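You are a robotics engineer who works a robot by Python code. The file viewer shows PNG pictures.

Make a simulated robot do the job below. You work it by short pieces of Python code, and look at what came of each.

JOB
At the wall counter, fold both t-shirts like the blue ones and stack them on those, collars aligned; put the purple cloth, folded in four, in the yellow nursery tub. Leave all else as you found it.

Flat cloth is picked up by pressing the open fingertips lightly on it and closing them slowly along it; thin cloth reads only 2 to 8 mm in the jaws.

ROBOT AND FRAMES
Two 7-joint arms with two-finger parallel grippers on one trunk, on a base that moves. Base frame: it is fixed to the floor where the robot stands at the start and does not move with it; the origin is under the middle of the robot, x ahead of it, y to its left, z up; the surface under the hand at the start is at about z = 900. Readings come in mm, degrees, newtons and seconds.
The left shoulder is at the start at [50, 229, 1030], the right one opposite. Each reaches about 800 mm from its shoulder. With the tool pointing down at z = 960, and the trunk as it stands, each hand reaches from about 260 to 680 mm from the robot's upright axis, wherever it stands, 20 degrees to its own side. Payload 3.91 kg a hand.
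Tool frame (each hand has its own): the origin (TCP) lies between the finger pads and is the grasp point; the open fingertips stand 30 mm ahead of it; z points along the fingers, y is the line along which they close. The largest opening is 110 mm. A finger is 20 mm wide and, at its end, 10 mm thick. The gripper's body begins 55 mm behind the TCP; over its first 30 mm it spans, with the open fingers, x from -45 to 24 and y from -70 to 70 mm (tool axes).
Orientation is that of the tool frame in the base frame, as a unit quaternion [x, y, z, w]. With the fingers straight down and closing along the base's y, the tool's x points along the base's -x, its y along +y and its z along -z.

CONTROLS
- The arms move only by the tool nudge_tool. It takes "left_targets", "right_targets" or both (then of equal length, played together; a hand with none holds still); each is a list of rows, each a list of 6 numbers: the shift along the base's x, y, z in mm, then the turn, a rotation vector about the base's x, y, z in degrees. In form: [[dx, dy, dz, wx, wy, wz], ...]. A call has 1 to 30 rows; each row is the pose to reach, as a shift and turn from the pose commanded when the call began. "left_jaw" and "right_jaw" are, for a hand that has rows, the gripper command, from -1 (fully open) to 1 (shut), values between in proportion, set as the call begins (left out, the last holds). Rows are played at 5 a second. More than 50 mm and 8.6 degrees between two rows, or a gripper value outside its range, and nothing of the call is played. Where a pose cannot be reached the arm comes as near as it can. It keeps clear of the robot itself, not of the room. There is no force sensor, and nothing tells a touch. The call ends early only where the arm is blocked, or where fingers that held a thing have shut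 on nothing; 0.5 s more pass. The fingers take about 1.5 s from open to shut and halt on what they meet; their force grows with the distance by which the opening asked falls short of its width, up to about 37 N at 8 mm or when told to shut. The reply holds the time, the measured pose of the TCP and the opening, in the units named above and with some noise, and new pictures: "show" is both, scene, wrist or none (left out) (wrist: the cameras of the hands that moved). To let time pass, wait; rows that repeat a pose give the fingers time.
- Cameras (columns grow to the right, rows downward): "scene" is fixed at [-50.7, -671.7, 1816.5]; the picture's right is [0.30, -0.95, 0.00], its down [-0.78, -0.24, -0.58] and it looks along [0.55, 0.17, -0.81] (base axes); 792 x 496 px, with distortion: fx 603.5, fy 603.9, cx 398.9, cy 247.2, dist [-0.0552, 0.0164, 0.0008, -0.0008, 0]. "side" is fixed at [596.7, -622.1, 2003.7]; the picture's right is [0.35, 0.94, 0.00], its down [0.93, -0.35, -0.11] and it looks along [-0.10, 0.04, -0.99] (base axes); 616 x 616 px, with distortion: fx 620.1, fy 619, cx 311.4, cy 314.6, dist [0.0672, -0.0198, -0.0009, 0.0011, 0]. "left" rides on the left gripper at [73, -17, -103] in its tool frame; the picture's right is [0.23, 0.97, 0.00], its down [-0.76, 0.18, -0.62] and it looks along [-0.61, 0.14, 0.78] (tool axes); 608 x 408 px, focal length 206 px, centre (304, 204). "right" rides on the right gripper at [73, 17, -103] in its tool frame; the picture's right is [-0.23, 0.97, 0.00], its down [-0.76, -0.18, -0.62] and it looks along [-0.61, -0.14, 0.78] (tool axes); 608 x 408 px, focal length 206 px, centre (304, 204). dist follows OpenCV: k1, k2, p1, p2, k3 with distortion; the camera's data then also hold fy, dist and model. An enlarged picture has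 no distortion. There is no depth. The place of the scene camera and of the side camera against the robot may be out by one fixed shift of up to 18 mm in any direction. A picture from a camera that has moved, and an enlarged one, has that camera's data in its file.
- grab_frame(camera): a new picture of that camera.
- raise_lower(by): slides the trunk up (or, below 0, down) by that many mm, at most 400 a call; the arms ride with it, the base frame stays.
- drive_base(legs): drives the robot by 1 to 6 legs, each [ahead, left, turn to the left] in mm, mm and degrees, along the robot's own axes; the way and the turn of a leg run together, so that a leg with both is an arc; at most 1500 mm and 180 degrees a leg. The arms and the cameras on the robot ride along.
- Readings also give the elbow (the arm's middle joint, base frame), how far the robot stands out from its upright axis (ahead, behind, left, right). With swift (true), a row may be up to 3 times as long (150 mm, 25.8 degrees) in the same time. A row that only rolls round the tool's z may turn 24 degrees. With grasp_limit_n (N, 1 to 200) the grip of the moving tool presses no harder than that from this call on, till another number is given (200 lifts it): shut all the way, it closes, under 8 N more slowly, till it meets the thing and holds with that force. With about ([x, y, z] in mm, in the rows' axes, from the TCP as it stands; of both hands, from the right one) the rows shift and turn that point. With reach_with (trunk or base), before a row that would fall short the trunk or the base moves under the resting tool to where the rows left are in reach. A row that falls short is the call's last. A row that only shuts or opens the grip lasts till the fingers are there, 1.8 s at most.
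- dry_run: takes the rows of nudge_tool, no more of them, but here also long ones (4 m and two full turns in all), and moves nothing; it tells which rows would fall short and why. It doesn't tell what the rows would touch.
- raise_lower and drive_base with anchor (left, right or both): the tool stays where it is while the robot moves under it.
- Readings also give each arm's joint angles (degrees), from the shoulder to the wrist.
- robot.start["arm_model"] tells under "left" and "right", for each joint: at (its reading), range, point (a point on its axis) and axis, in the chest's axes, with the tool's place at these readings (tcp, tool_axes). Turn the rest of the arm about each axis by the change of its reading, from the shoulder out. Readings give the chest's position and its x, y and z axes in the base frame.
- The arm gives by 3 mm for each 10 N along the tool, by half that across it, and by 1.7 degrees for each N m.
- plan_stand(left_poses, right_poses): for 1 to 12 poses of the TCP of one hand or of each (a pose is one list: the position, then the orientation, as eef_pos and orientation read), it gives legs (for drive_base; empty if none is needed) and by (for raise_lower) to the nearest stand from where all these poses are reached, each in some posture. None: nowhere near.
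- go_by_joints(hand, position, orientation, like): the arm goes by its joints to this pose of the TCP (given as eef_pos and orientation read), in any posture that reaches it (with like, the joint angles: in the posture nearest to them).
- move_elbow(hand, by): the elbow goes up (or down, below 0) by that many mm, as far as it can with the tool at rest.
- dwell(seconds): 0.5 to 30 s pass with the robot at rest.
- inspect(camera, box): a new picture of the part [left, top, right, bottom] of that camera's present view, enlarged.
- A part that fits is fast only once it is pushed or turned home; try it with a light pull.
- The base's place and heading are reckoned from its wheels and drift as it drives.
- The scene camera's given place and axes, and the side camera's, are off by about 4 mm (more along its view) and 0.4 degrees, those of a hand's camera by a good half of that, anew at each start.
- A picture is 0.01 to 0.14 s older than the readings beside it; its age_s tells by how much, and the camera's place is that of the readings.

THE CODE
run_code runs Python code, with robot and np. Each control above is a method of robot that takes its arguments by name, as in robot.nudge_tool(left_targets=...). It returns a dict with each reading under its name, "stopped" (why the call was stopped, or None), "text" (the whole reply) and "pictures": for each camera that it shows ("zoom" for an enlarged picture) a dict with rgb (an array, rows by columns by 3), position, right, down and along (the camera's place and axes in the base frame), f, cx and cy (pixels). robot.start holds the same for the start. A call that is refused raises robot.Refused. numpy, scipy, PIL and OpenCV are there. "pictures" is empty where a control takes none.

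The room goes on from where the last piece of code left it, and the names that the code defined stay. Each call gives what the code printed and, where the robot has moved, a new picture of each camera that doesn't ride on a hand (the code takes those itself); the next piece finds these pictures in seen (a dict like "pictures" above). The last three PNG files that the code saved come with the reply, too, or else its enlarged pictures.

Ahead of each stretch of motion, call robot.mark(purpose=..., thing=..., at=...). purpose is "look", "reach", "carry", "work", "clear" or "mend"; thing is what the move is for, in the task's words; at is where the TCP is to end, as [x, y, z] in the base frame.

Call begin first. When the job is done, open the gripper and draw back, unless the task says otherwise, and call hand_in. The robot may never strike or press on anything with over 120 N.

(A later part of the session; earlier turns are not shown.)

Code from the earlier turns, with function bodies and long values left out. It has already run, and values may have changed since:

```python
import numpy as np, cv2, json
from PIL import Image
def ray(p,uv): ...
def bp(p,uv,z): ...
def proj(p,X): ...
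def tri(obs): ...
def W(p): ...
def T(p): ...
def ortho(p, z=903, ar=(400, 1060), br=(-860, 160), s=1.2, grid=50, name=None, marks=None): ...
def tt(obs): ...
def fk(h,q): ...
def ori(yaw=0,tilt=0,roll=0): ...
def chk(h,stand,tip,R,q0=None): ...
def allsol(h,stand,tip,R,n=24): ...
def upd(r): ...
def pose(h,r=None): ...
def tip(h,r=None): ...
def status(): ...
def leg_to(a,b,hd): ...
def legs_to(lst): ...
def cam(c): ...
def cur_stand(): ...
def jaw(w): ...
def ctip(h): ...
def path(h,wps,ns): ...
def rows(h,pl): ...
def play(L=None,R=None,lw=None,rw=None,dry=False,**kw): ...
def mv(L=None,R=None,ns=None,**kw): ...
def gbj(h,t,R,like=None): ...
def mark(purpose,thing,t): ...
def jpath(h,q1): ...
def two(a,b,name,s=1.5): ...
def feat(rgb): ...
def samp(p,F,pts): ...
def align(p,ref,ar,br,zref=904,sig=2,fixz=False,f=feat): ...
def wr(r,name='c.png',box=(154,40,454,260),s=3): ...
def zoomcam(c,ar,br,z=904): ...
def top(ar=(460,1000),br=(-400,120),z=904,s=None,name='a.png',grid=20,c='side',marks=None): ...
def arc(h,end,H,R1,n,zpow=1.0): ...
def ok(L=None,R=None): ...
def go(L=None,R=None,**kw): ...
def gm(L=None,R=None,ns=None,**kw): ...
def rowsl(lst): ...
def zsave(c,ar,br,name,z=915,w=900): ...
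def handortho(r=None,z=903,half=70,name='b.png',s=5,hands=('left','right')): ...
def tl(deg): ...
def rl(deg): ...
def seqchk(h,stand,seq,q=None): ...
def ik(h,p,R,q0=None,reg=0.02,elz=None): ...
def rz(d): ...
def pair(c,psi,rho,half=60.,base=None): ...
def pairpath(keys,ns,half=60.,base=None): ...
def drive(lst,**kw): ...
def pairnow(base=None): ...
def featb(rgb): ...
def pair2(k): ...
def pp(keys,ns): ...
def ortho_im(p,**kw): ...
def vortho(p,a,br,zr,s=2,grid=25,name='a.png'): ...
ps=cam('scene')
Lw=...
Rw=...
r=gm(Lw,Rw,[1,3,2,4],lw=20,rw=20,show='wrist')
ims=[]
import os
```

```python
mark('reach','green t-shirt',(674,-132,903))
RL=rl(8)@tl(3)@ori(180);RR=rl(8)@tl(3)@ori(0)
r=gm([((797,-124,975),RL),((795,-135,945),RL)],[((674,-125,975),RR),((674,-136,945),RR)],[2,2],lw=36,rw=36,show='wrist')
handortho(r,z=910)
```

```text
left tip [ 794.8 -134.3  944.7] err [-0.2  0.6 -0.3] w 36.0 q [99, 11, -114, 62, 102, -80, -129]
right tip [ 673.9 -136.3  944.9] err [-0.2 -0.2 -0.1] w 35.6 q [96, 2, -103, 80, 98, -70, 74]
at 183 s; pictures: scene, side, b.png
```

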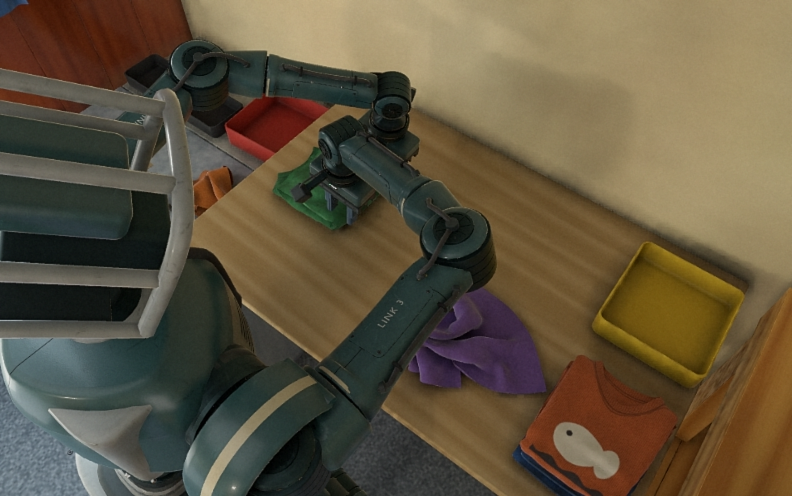

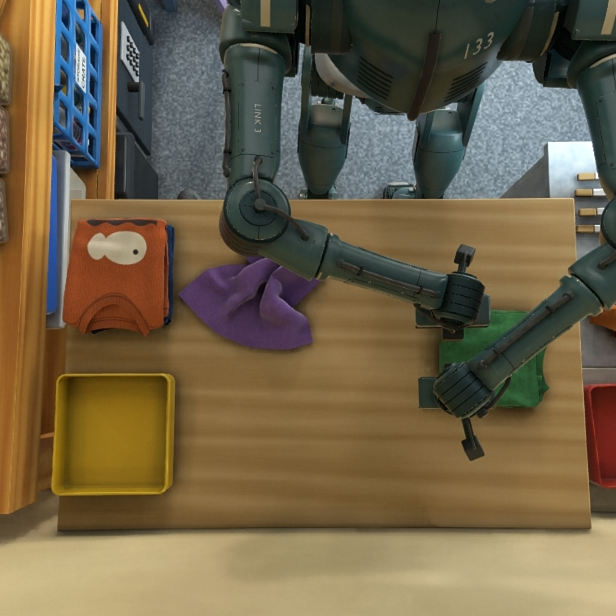

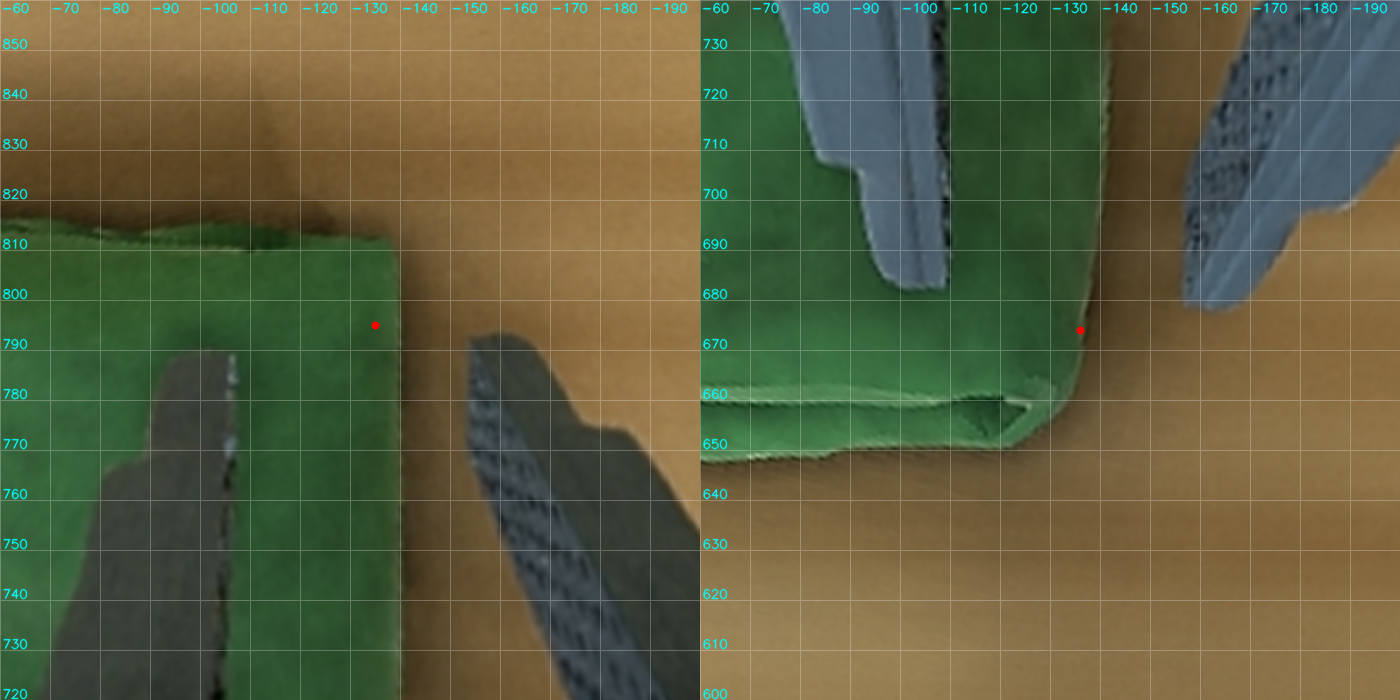

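```python
r=gm([((795,-131.5,915),None),((795,-131,902.5),None)],[((674,-128.5,916),None),((674,-128,903.5),None)],[2,2])
r=gm([((795,-131,902.5),None),((795,-121,902),None)],[((674,-128,903.5),None),((674,-118,903),None)],[1,4],lw=0,rw=0,grasp_limit_n=35,show='wrist')
Image.fromarray(np.hstack([r['pictures']['left']['rgb'],r['pictures']['right']['rgb']])).resize((1824,612)).save('b.png')
print(np.round(pairnow(),1))
```

```text
left tip [ 794.9 -130.8  904. ] err [-0.1  0.   1.4] w 36.2 q [96, 10, -117, 61, 101, -75, -129]
right tip [ 674.2 -128.6  906.2] err [-0.  -0.6  2.7] w 35.6 q [92, 0, -105, 77, 95, -67, 74]
left tip [ 794.7 -122.4  904.7] err [-0.4 -1.3  2.7] w 5.2 q [96, 12, -117, 62, 100, -74, -129]
right tip [ 675.2 -119.9  908.9] err [ 1.  -1.7  5.9] w 6.0 q [92, -2, -105, 75, 95, -68, 74]
[ 734.5 -119.5  902.5   -1.4    8.    60.5]
at 187 s; pictures: scene, side, b.png
```

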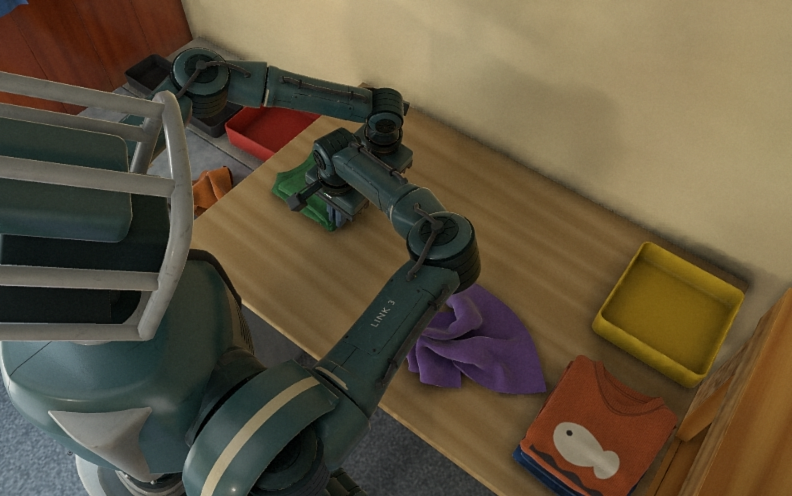

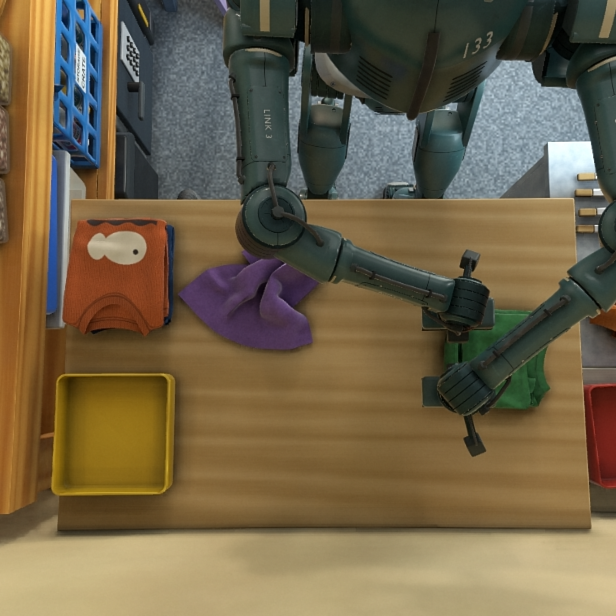

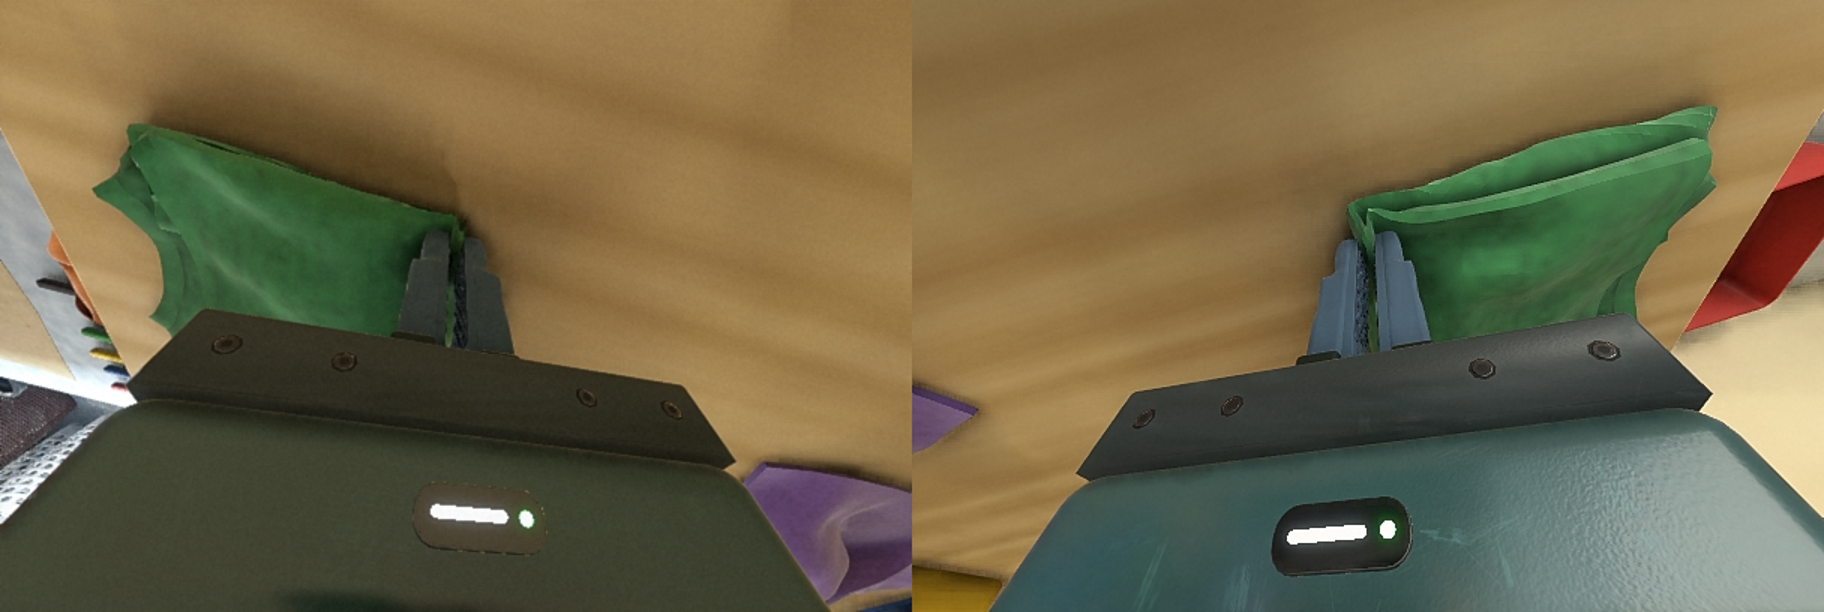

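```python
a=robot.inspect(camera='left',box=[220,100,380,220])['pictures']['zoom']['rgb']
b=robot.inspect(camera='right',box=[240,90,400,210])['pictures']['zoom']['rgb']
Image.fromarray(np.hstack([a,b])).save('b.png');print(a.shape)
```

```text
(408, 608, 3)
at 187 s; pictures: b.png
```

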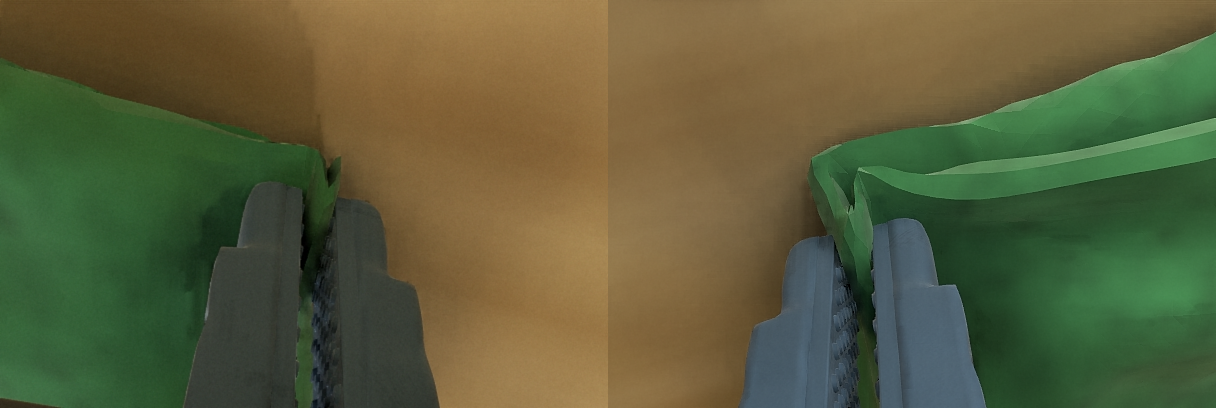

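```python
mark('carry','green t-shirt',(465,-690,975))
k0=pairnow()
keys=[k0[:5],(735,-80,1010,0,5),(735,-65,1120,10,-5),(745,-130,1175,65,-20),(765,-197,1185,122,-30)]
L,R=pairpath(keys,[4,4,8,9],half=k0[5])
r=go(L,R,grasp_limit_n=200,show='wrist')
status()
Image.fromarray(np.hstack([r['pictures']['left']['rgb'],r['pictures']['right']['rgb']])).resize((1824,612)).save('b.png')
```

```text
DRY: right hand would fall short: row 9 (row 9: joint 2 at its end (1 is at the shoulder); short by 5.0 mm and 3.0 degrees; another posture of the arm reaches the last pose; with reach_with the robot looks for a place from which the rows are in reach)
Traceback (most recent call last):
  File "code87", line 5, in <module>
    r=go(L,R,grasp_limit_n=200,show='wrist')
  File "code22", line 11, in go
    raise RuntimeError('not reachable')
RuntimeError: not reachable
at 187 s; pictures: scene, side
```

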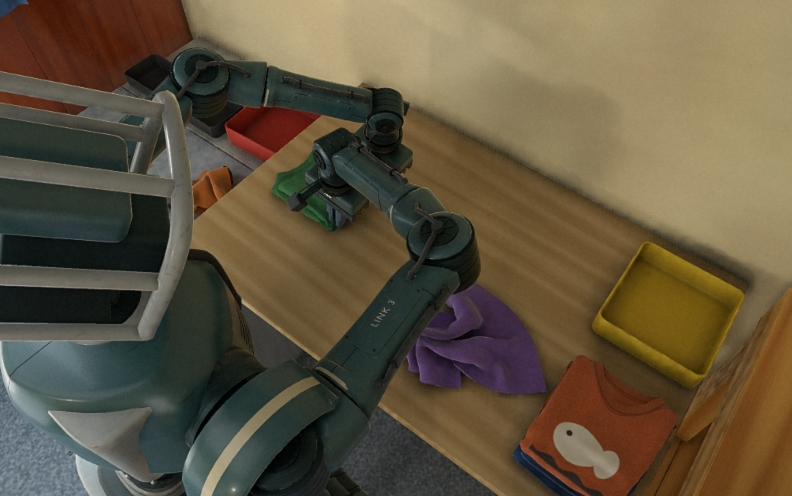

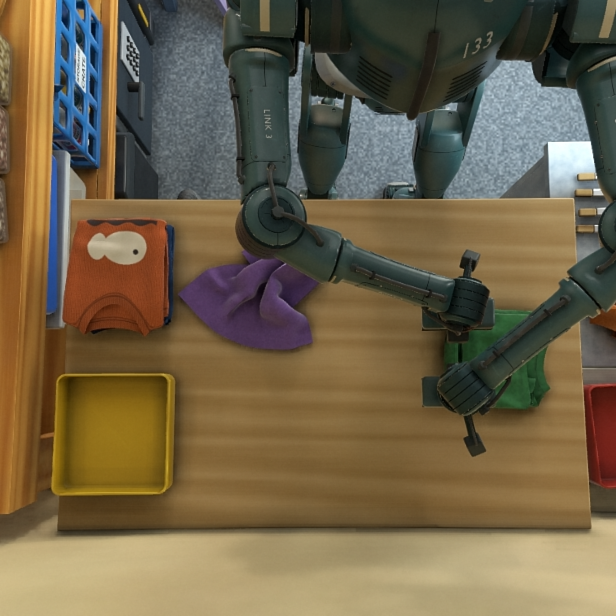

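```python
for keys in ([k0[:5],(735,-85,1010,0,6),(738,-85,1120,10,-2),(748,-145,1175,65,-18),(765,-197,1185,122,-30)],
             [k0[:5],(735,-90,1010,0,6),(740,-100,1120,10,0),(750,-155,1175,65,-16),(765,-200,1185,122,-30)]):
    L,R=pairpath(keys,[4,4,8,9],half=k0[5]);print(ok(L,R))
```

```text
True
True
at 187 s; pictures: scene, side
```

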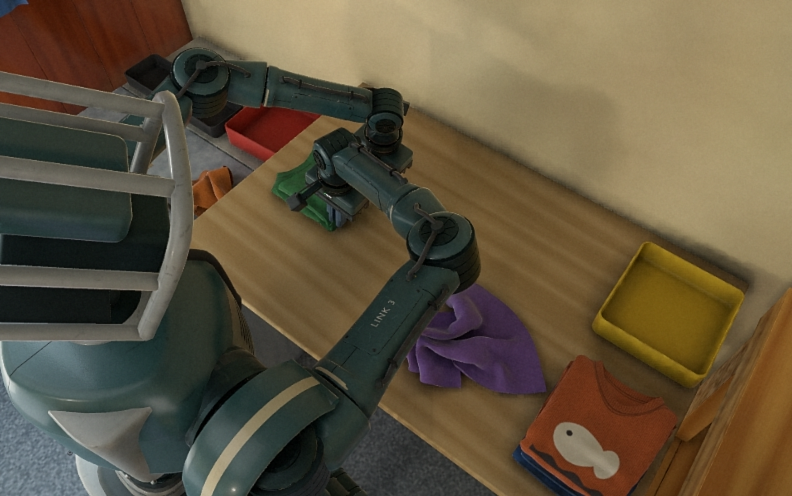

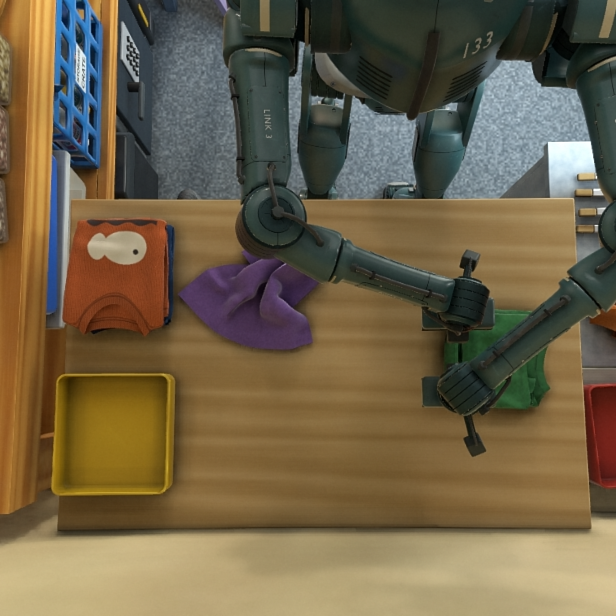

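```python
mark('carry','green t-shirt',(465,-690,975))
keys=[k0[:5],(735,-85,1010,0,6),(738,-85,1120,10,-2),(748,-145,1175,65,-18),(765,-197,1185,122,-30)]
L,R=pairpath(keys,[4,4,8,9],half=k0[5])
r=go(L,R,grasp_limit_n=200,show='wrist')
status()
Image.fromarray(np.hstack([r['pictures']['left']['rgb'],r['pictures']['right']['rgb']])).resize((1824,612)).save('b.png')
```

```text
left tip [ 733.7 -144.6 1184.8] err [ 0.8  1.1 -0.2] w 4.8 q [138, 11, -120, 88, 108, -83, 8]
right tip [ 797.7 -248.5 1184.7] err [ 0.6 -0.3 -0.4] w 5.2 q [109, 19, -84, 76, 93, -78, -66]
left tip [ 733.7 -144.6 1184.8] dir [ 0.42  0.26 -0.87] y [0.74 0.46 0.5 ] w 4.8 q [ 138.   11. -120.   88.  108.  -83.    8.] el [ 488.   53. 1412.]
right tip [ 797.7 -248.5 1184.7] dir [ 0.43  0.27 -0.86] y [-0.74 -0.45 -0.5 ] w 5.2 q [109.  19. -84.  76.  93. -78. -66.] el [ 528. -536. 1289.]
t 192.1 stand [ 208.2 -206.2] -2.7 chest z 1190.2 out [600.0, 300.0, 340.0, 380.0]
at 193 s; pictures: scene, side, b.png
```

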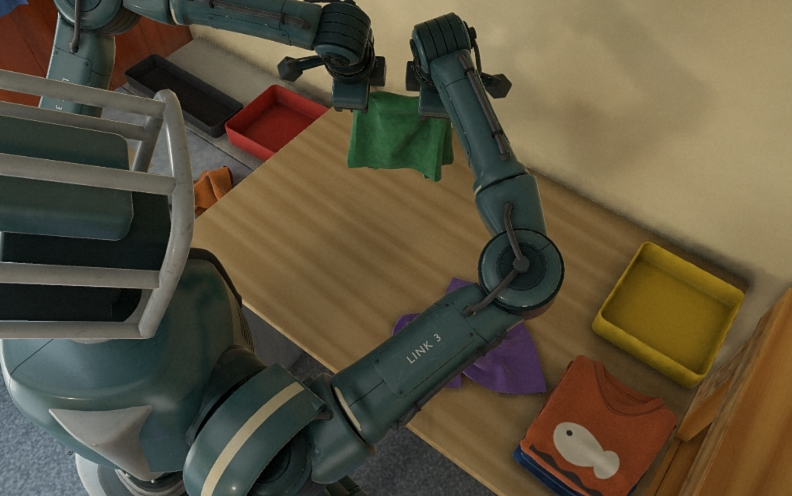

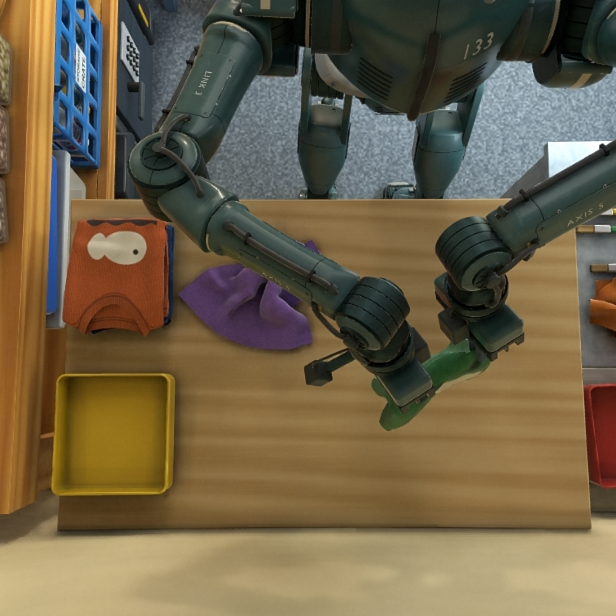

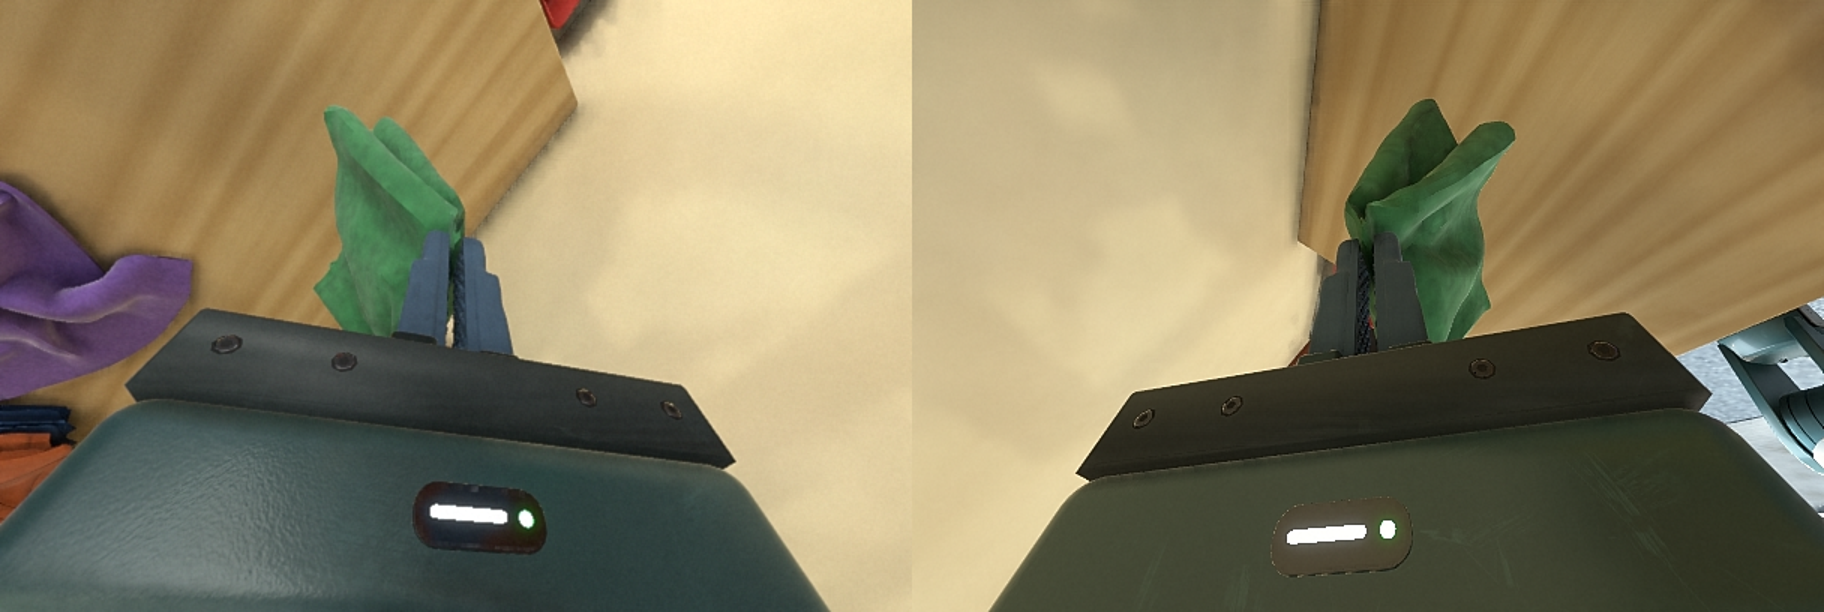

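```python
z0=robot.inspect(camera='scene',box=[310,60,490,200])['pictures']['zoom']['rgb'];Image.fromarray(z0).save('c.png')
r=drive([(190,-219,-50)])
print(r['stopped']);print(np.round(pairnow(),1))
```

```text
left tip [ 604.4 -547.4 1184.7] dir [ 0.48 -0.11 -0.87] y [ 0.84 -0.2   0.5 ] w 4.8 q [ 138.   11. -120.   88.  108.  -83.    8.] el [ 573. -233. 1412.]
right tip [ 575.7 -665.6 1184.4] dir [ 0.49 -0.12 -0.87] y [-0.84  0.2  -0.5 ] w 5.0 q [109.  19. -85.  75.  93. -78. -66.] el [ 182. -676. 1290.]
t 195.2 stand [ 193.8 -218.9] -48.1 chest z 1190.3 out [600.0, 300.0, 340.0, 380.0]
None
[ 590.  -606.5 1184.5   76.3  -29.9   60.8]
at 196 s; pictures: scene, side, c.png
```

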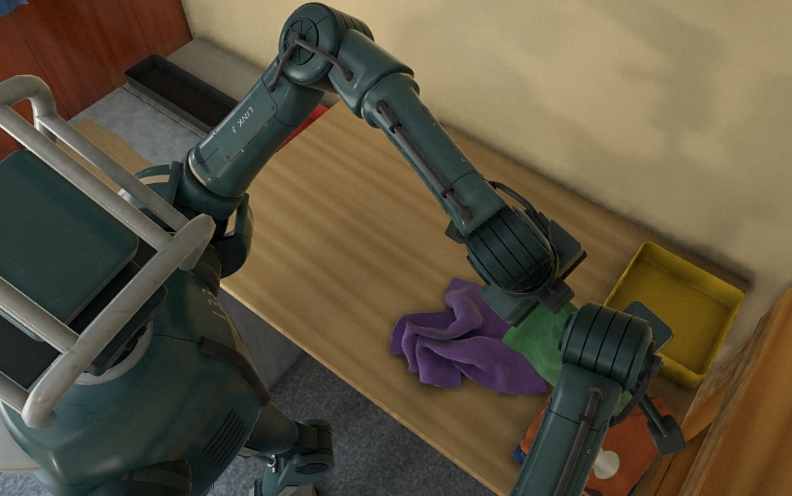

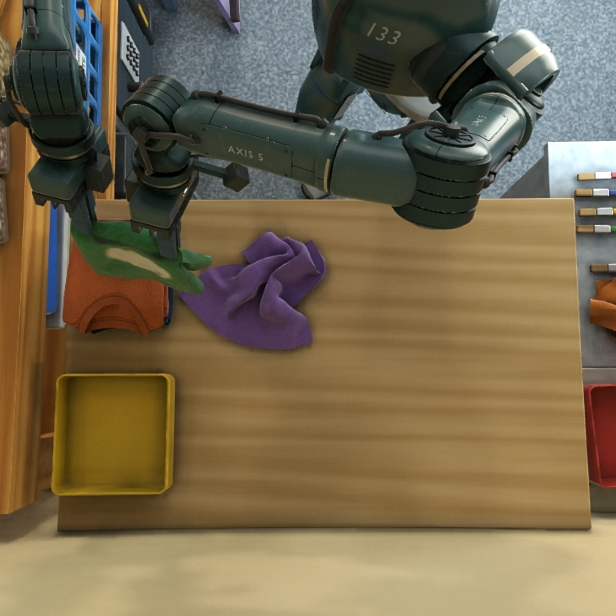

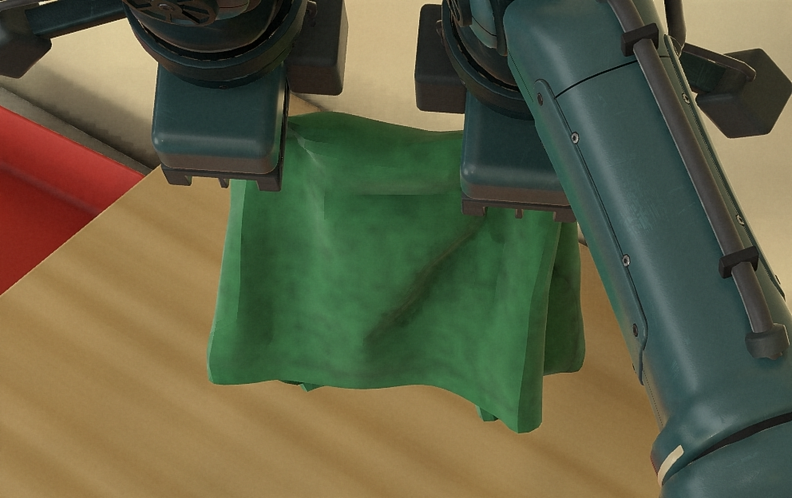

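```python
k=pairnow();k7=(*k[:5],k[5],0)
L,R=pp([k7,(690,-686,1180,91,-55,60.5,-9)],[6])
r=go(L,R,show='wrist');status()
Image.fromarray(np.hstack([r['pictures']['left']['rgb'],r['pictures']['right']['rgb']])).resize((1824,612)).save('b.png')
p=top(ar=(440,800),br=(-860,-560),z=960,name='a.png')
```

```text
left tip [ 688.9 -626.5 1179.9] err [-0.  -0.8 -0.1] w 4.6 q [127, 0, -126, 73, 82, -82, 20]
right tip [ 690.7 -747.  1180.4] err [-0.3 -0.4  0.5] w 4.8 q [98, 12, -80, 54, 84, -48, -90]
left tip [ 688.9 -626.5 1179.9] dir [ 0.81 -0.15 -0.57] y [0.57 0.01 0.82] w 4.6 q [ 127.    0. -126.   73.   82.  -82.   20.] el [ 555. -304. 1370.]
right tip [ 690.7 -747.  1180.4] dir [ 0.81 -0.14 -0.57] y [-0.58 -0.01 -0.82] w 4.8 q [ 98.  12. -80.  54.  84. -48. -90.] el [ 224. -668. 1234.]
t 199.0 stand [ 193.7 -219. ] -48.1 chest z 1190.8 out [730.0, 300.0, 300.0, 340.0]
at 200 s; pictures: scene, side, b.png, a.png
```

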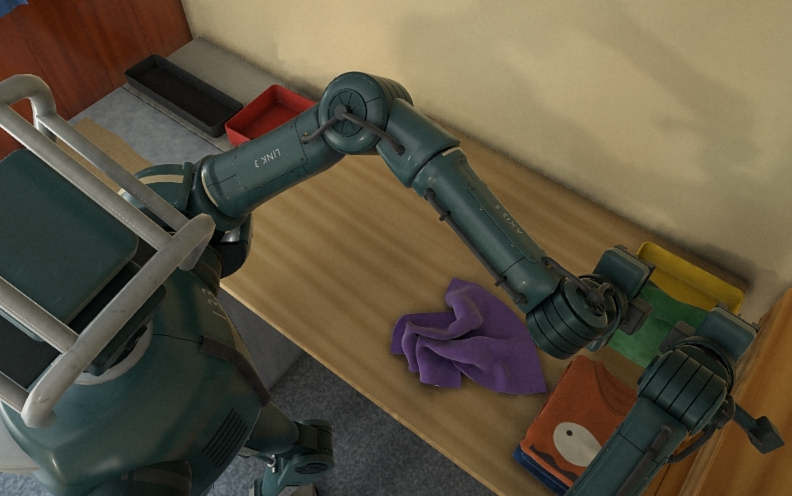

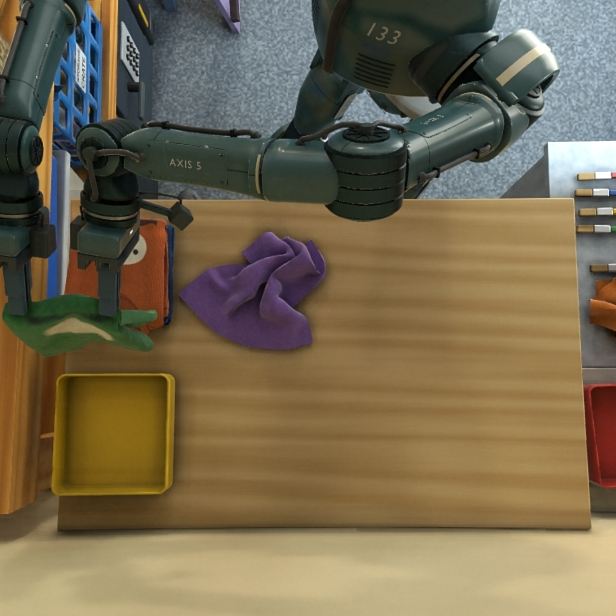

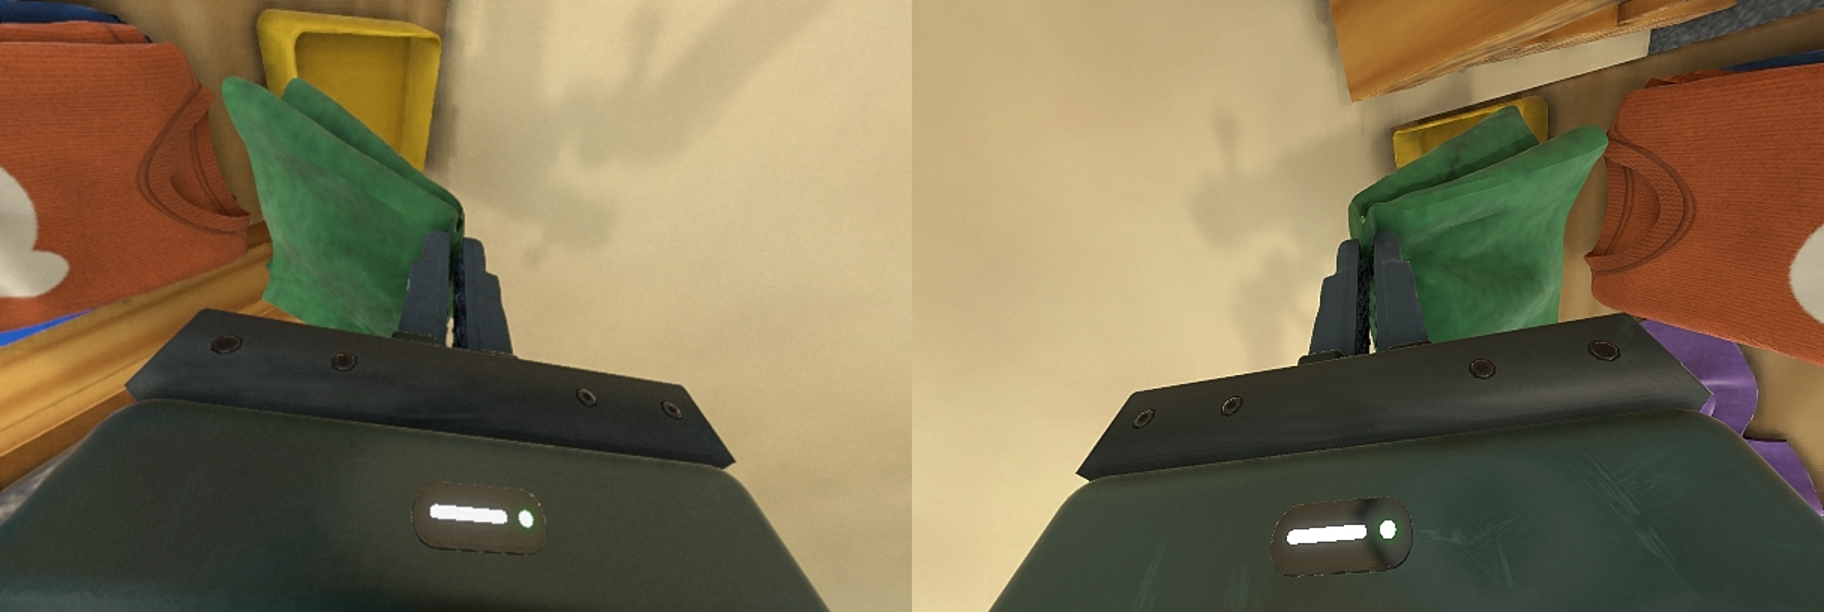

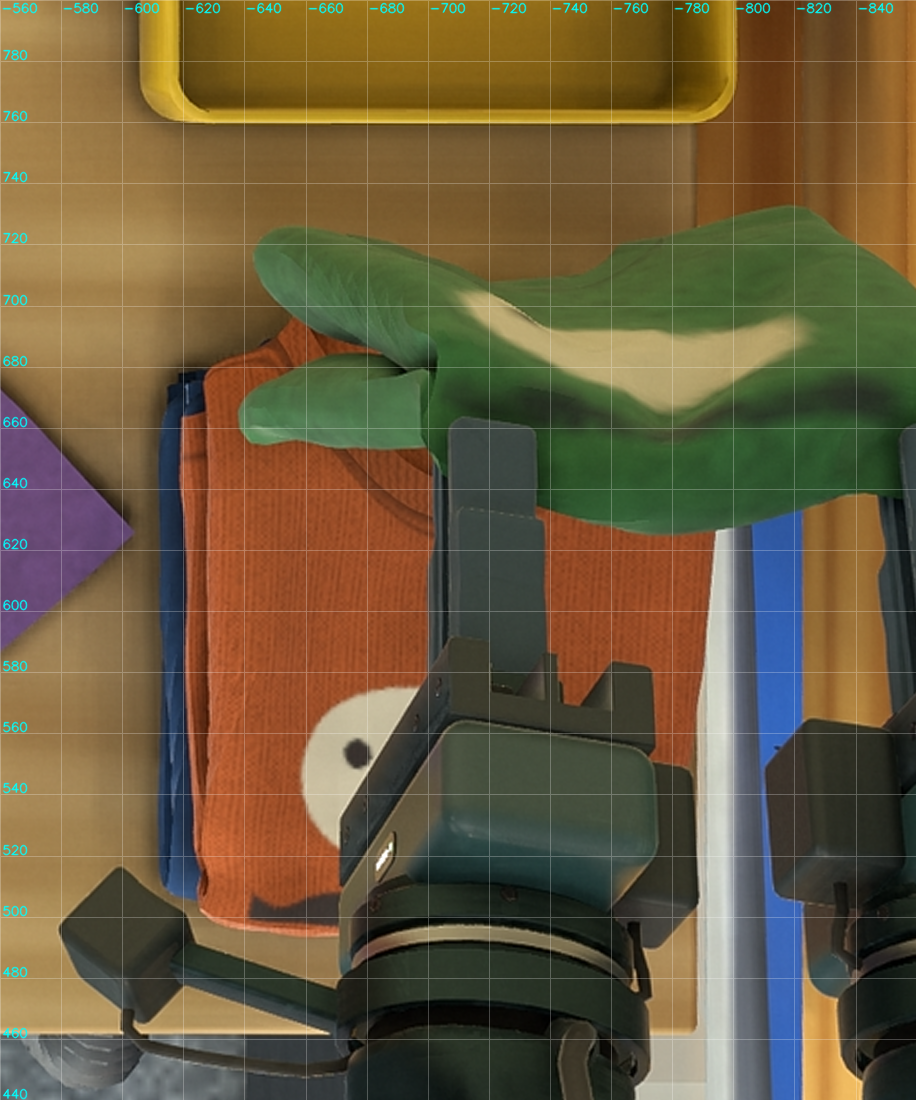

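```python
ims=[]
for h in ('left','right'):
    ortho(r['pictures'][h],z=958,ar=(560,760),br=(-820,-580),s=3.8,grid=20,name='_t.png');ims.append(np.array(Image.open('_t.png')))
os.remove('_t.png')
Image.fromarray(np.hstack(ims)).save('b.png')
mk=[]
for h in ('left','right'):
    p_,R_=pose(h);t=tip(h);y=R_[:,1]*np.sign(R_[2,1]);mk.append(t+y*10);print(h,(t+y*10).round(1))
p=top(ar=(600,760),br=(-810,-590),z=1188,name='a.png',marks=mk)
```

```text
left [ 694.6 -626.4 1188.1]
right [ 696.5 -746.9 1188.6]
at 200 s; pictures: b.png, a.png
```

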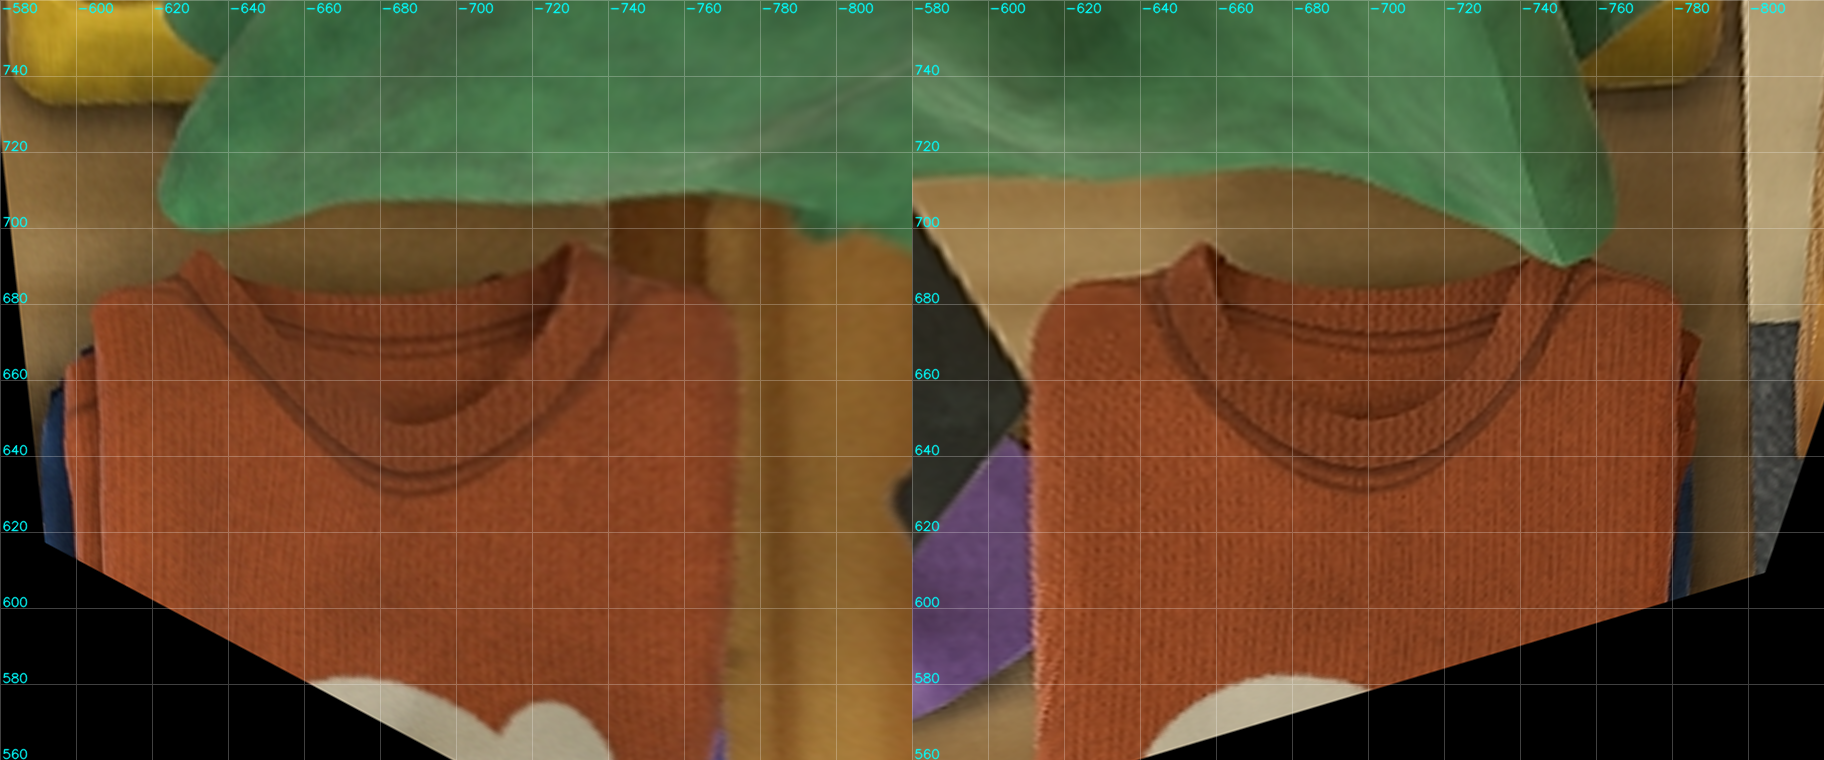

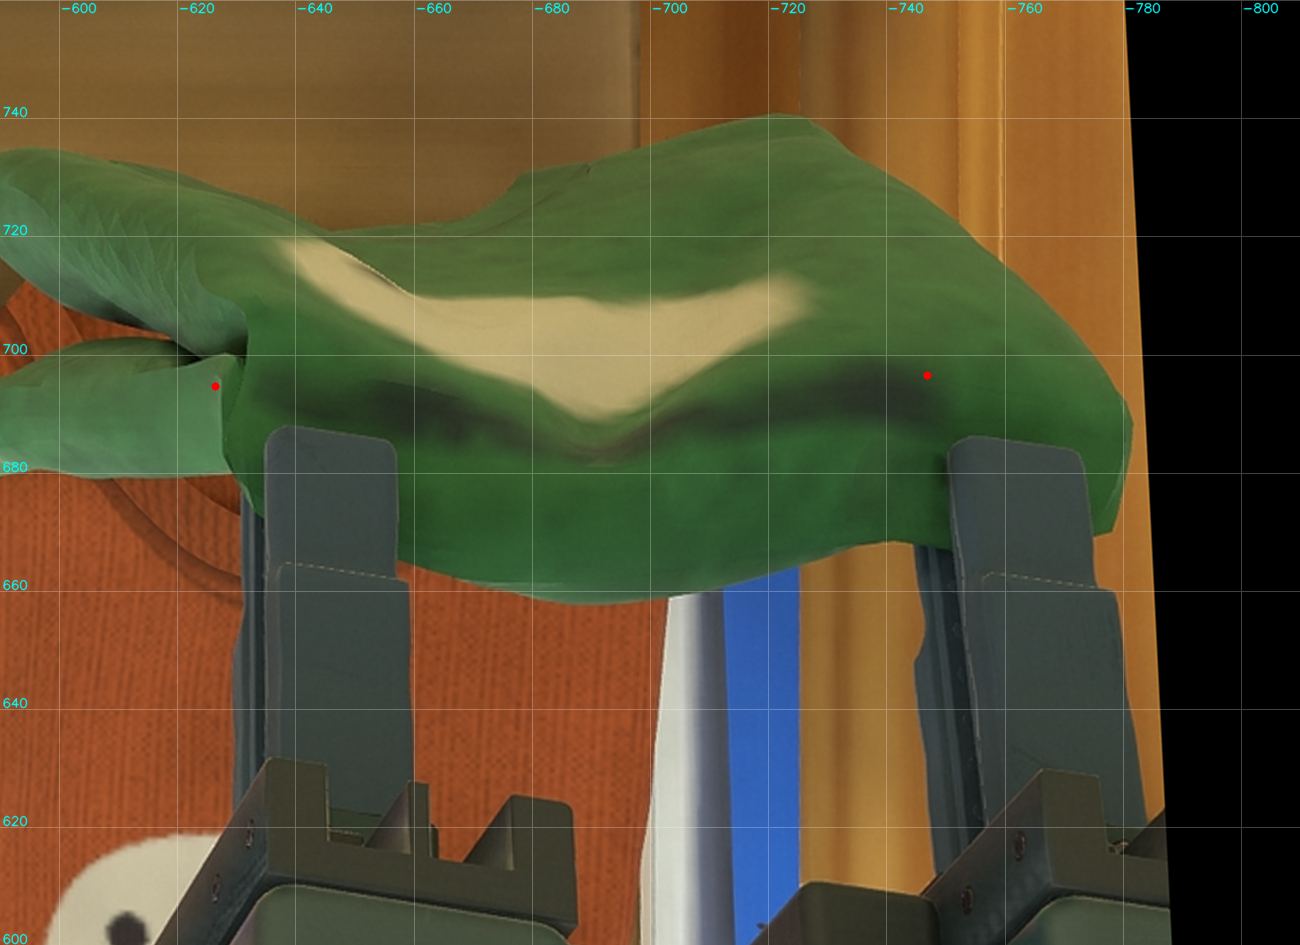

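```python
kc=(690,-686,1180,91,-55,60.5,-9)
keys=[kc,(712,-694,1141,92,-57,60.5,-9),(681,-694,1113,92,-55,60.5,-9),(607,-694,1059,92,-50,60.5,-9),(546,-693,999,92,-43,60.5,-9),(536,-693,981,92,-40,60.5,-9)]
L,R=pp(keys,[3,2,4,4,2])
r=go(L,R,show='wrist');status();kc=keys[-1]
Image.fromarray(np.hstack([r['pictures']['left']['rgb'],r['pictures']['right']['rgb']])).resize((1824,612)).save('b.png')
p=top(ar=(440,800),br=(-860,-560),z=975,name='a.png')
```

```text
left tip [ 533.4 -632.7  981.5] err [-0.5 -0.1  0.5] w 4.6 q [109, -11, -120, 78, 81, -83, 45]
right tip [ 538.1 -753.1  981.6] err [-0.2  0.5  0.5] w 4.8 q [86, 38, -92, 89, 74, -46, -80]
left tip [ 533.4 -632.7  981.5] dir [ 0.64 -0.13 -0.76] y [0.77 0.03 0.64] w 4.6 q [ 109.  -11. -120.   78.   81.  -83.   45.] el [ 534. -370. 1276.]
right tip [ 538.1 -753.1  981.6] dir [ 0.64 -0.14 -0.75] y [-0.76 -0.03 -0.65] w 4.8 q [ 86.  38. -92.  89.  74. -46. -80.] el [  97. -718. 1172.]
t 204.1 stand [ 193.7 -219. ] -48.1 chest z 1189.4 out [640.0, 300.0, 300.0, 470.0]
at 206 s; pictures: scene, side, b.png, a.png
```

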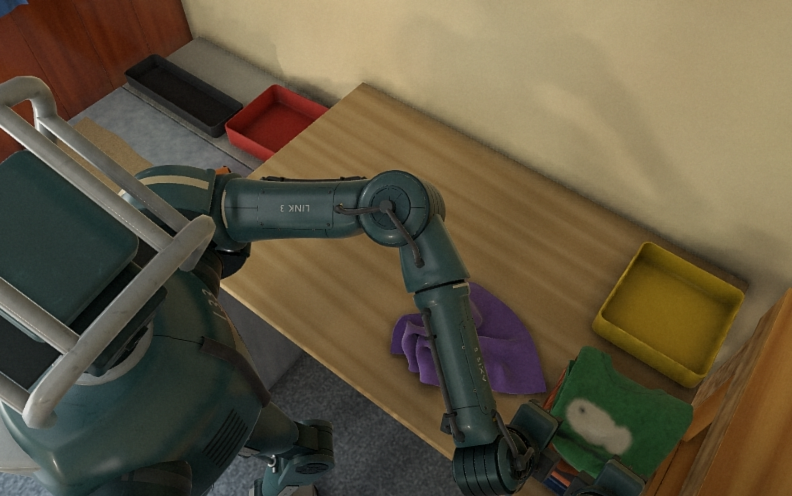

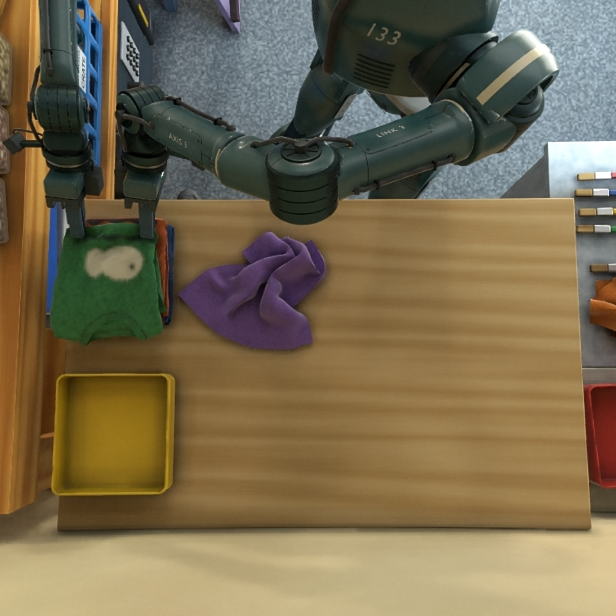

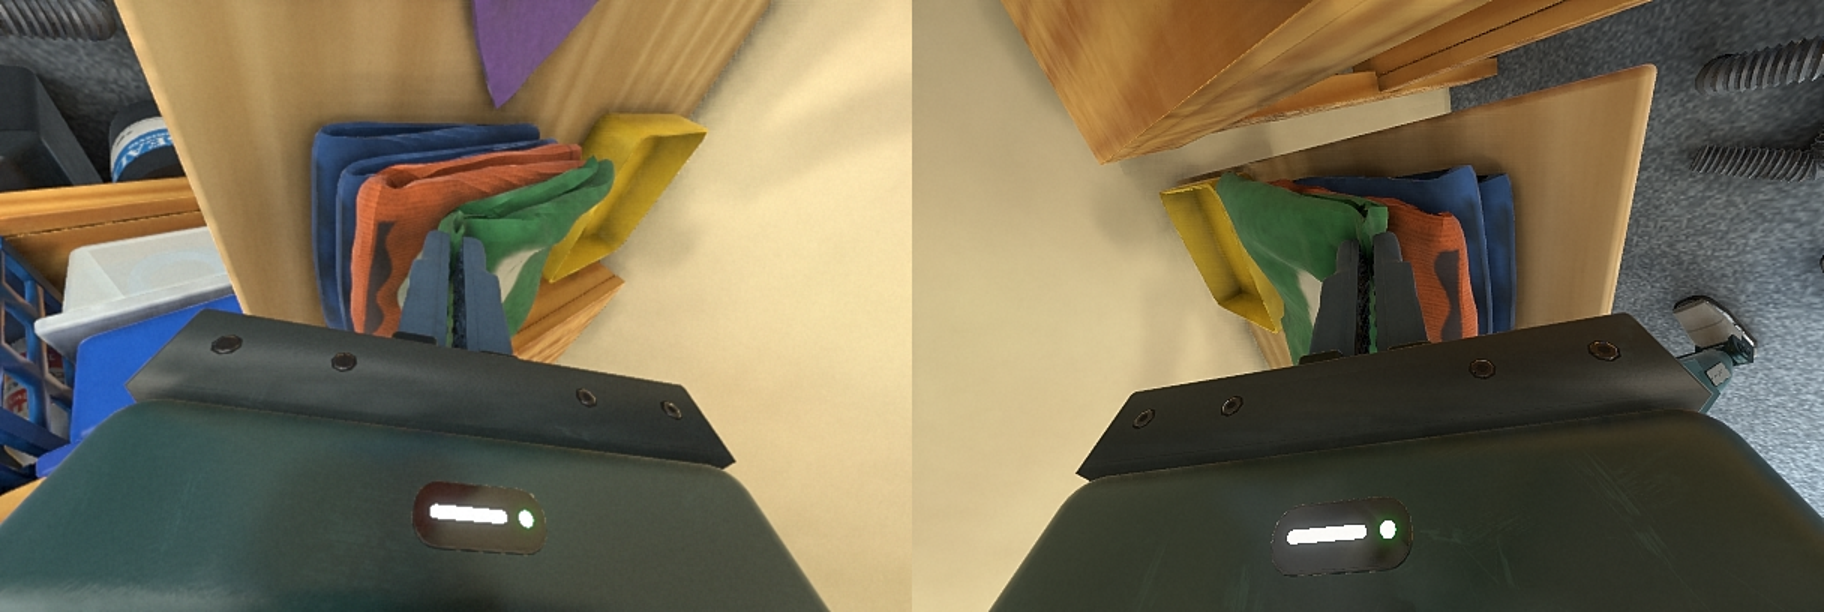

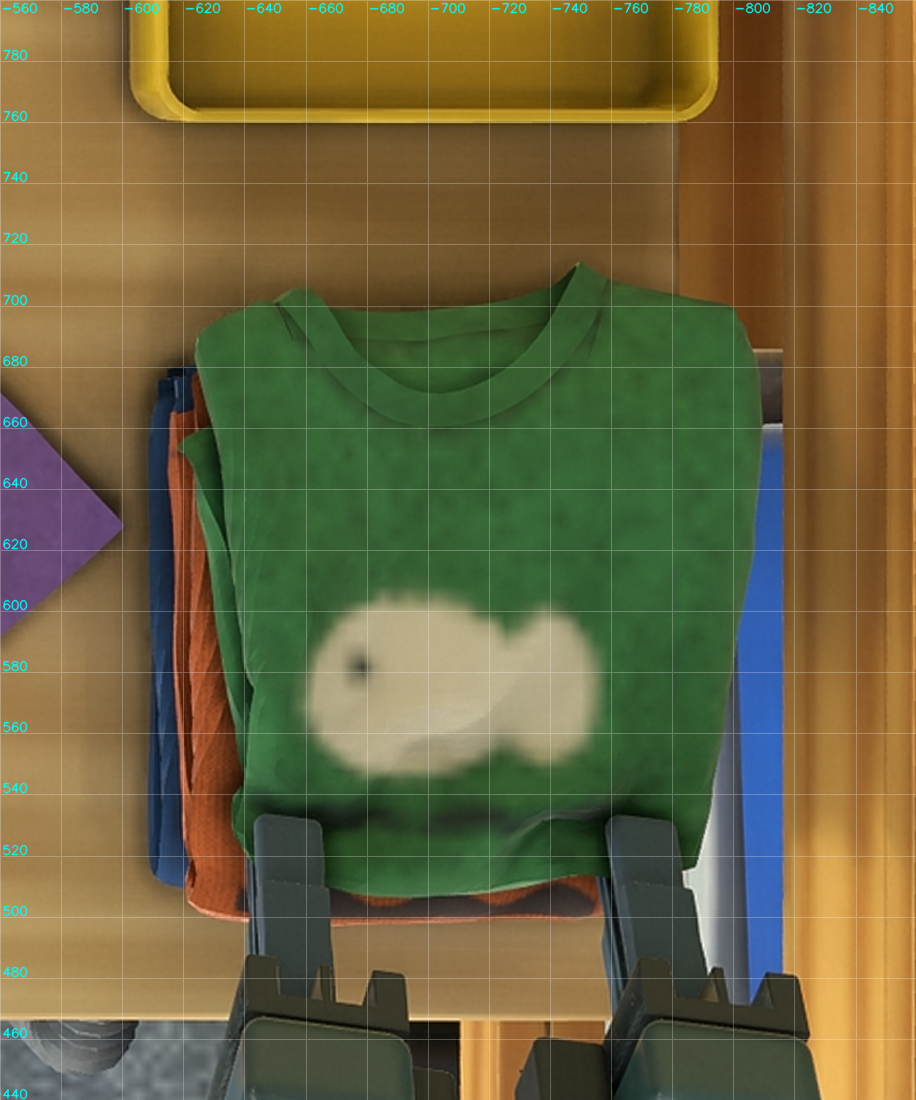

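```python
keys=[kc,(523,-685,977,90,-40,60.5,-9)]
L,R=pp(keys,[3])
r=go(L,R,show='wrist');kc=keys[-1]
Image.fromarray(np.hstack([r['pictures']['left']['rgb'],r['pictures']['right']['rgb']])).resize((1824,612)).save('b.png')
p=top(ar=(440,800),br=(-860,-560),z=978,name='a.png')
```

```text
left tip [ 522.9 -625.   977.5] err [-0.1 -0.6  0.6] w 4.6 q [109, -10, -120, 81, 80, -83, 47]
right tip [ 523.2 -745.3  977.8] err [0.1 0.3 0.7] w 4.8 q [86, 40, -93, 94, 69, -47, -74]
at 212 s; pictures: scene, side, b.png, a.png
```

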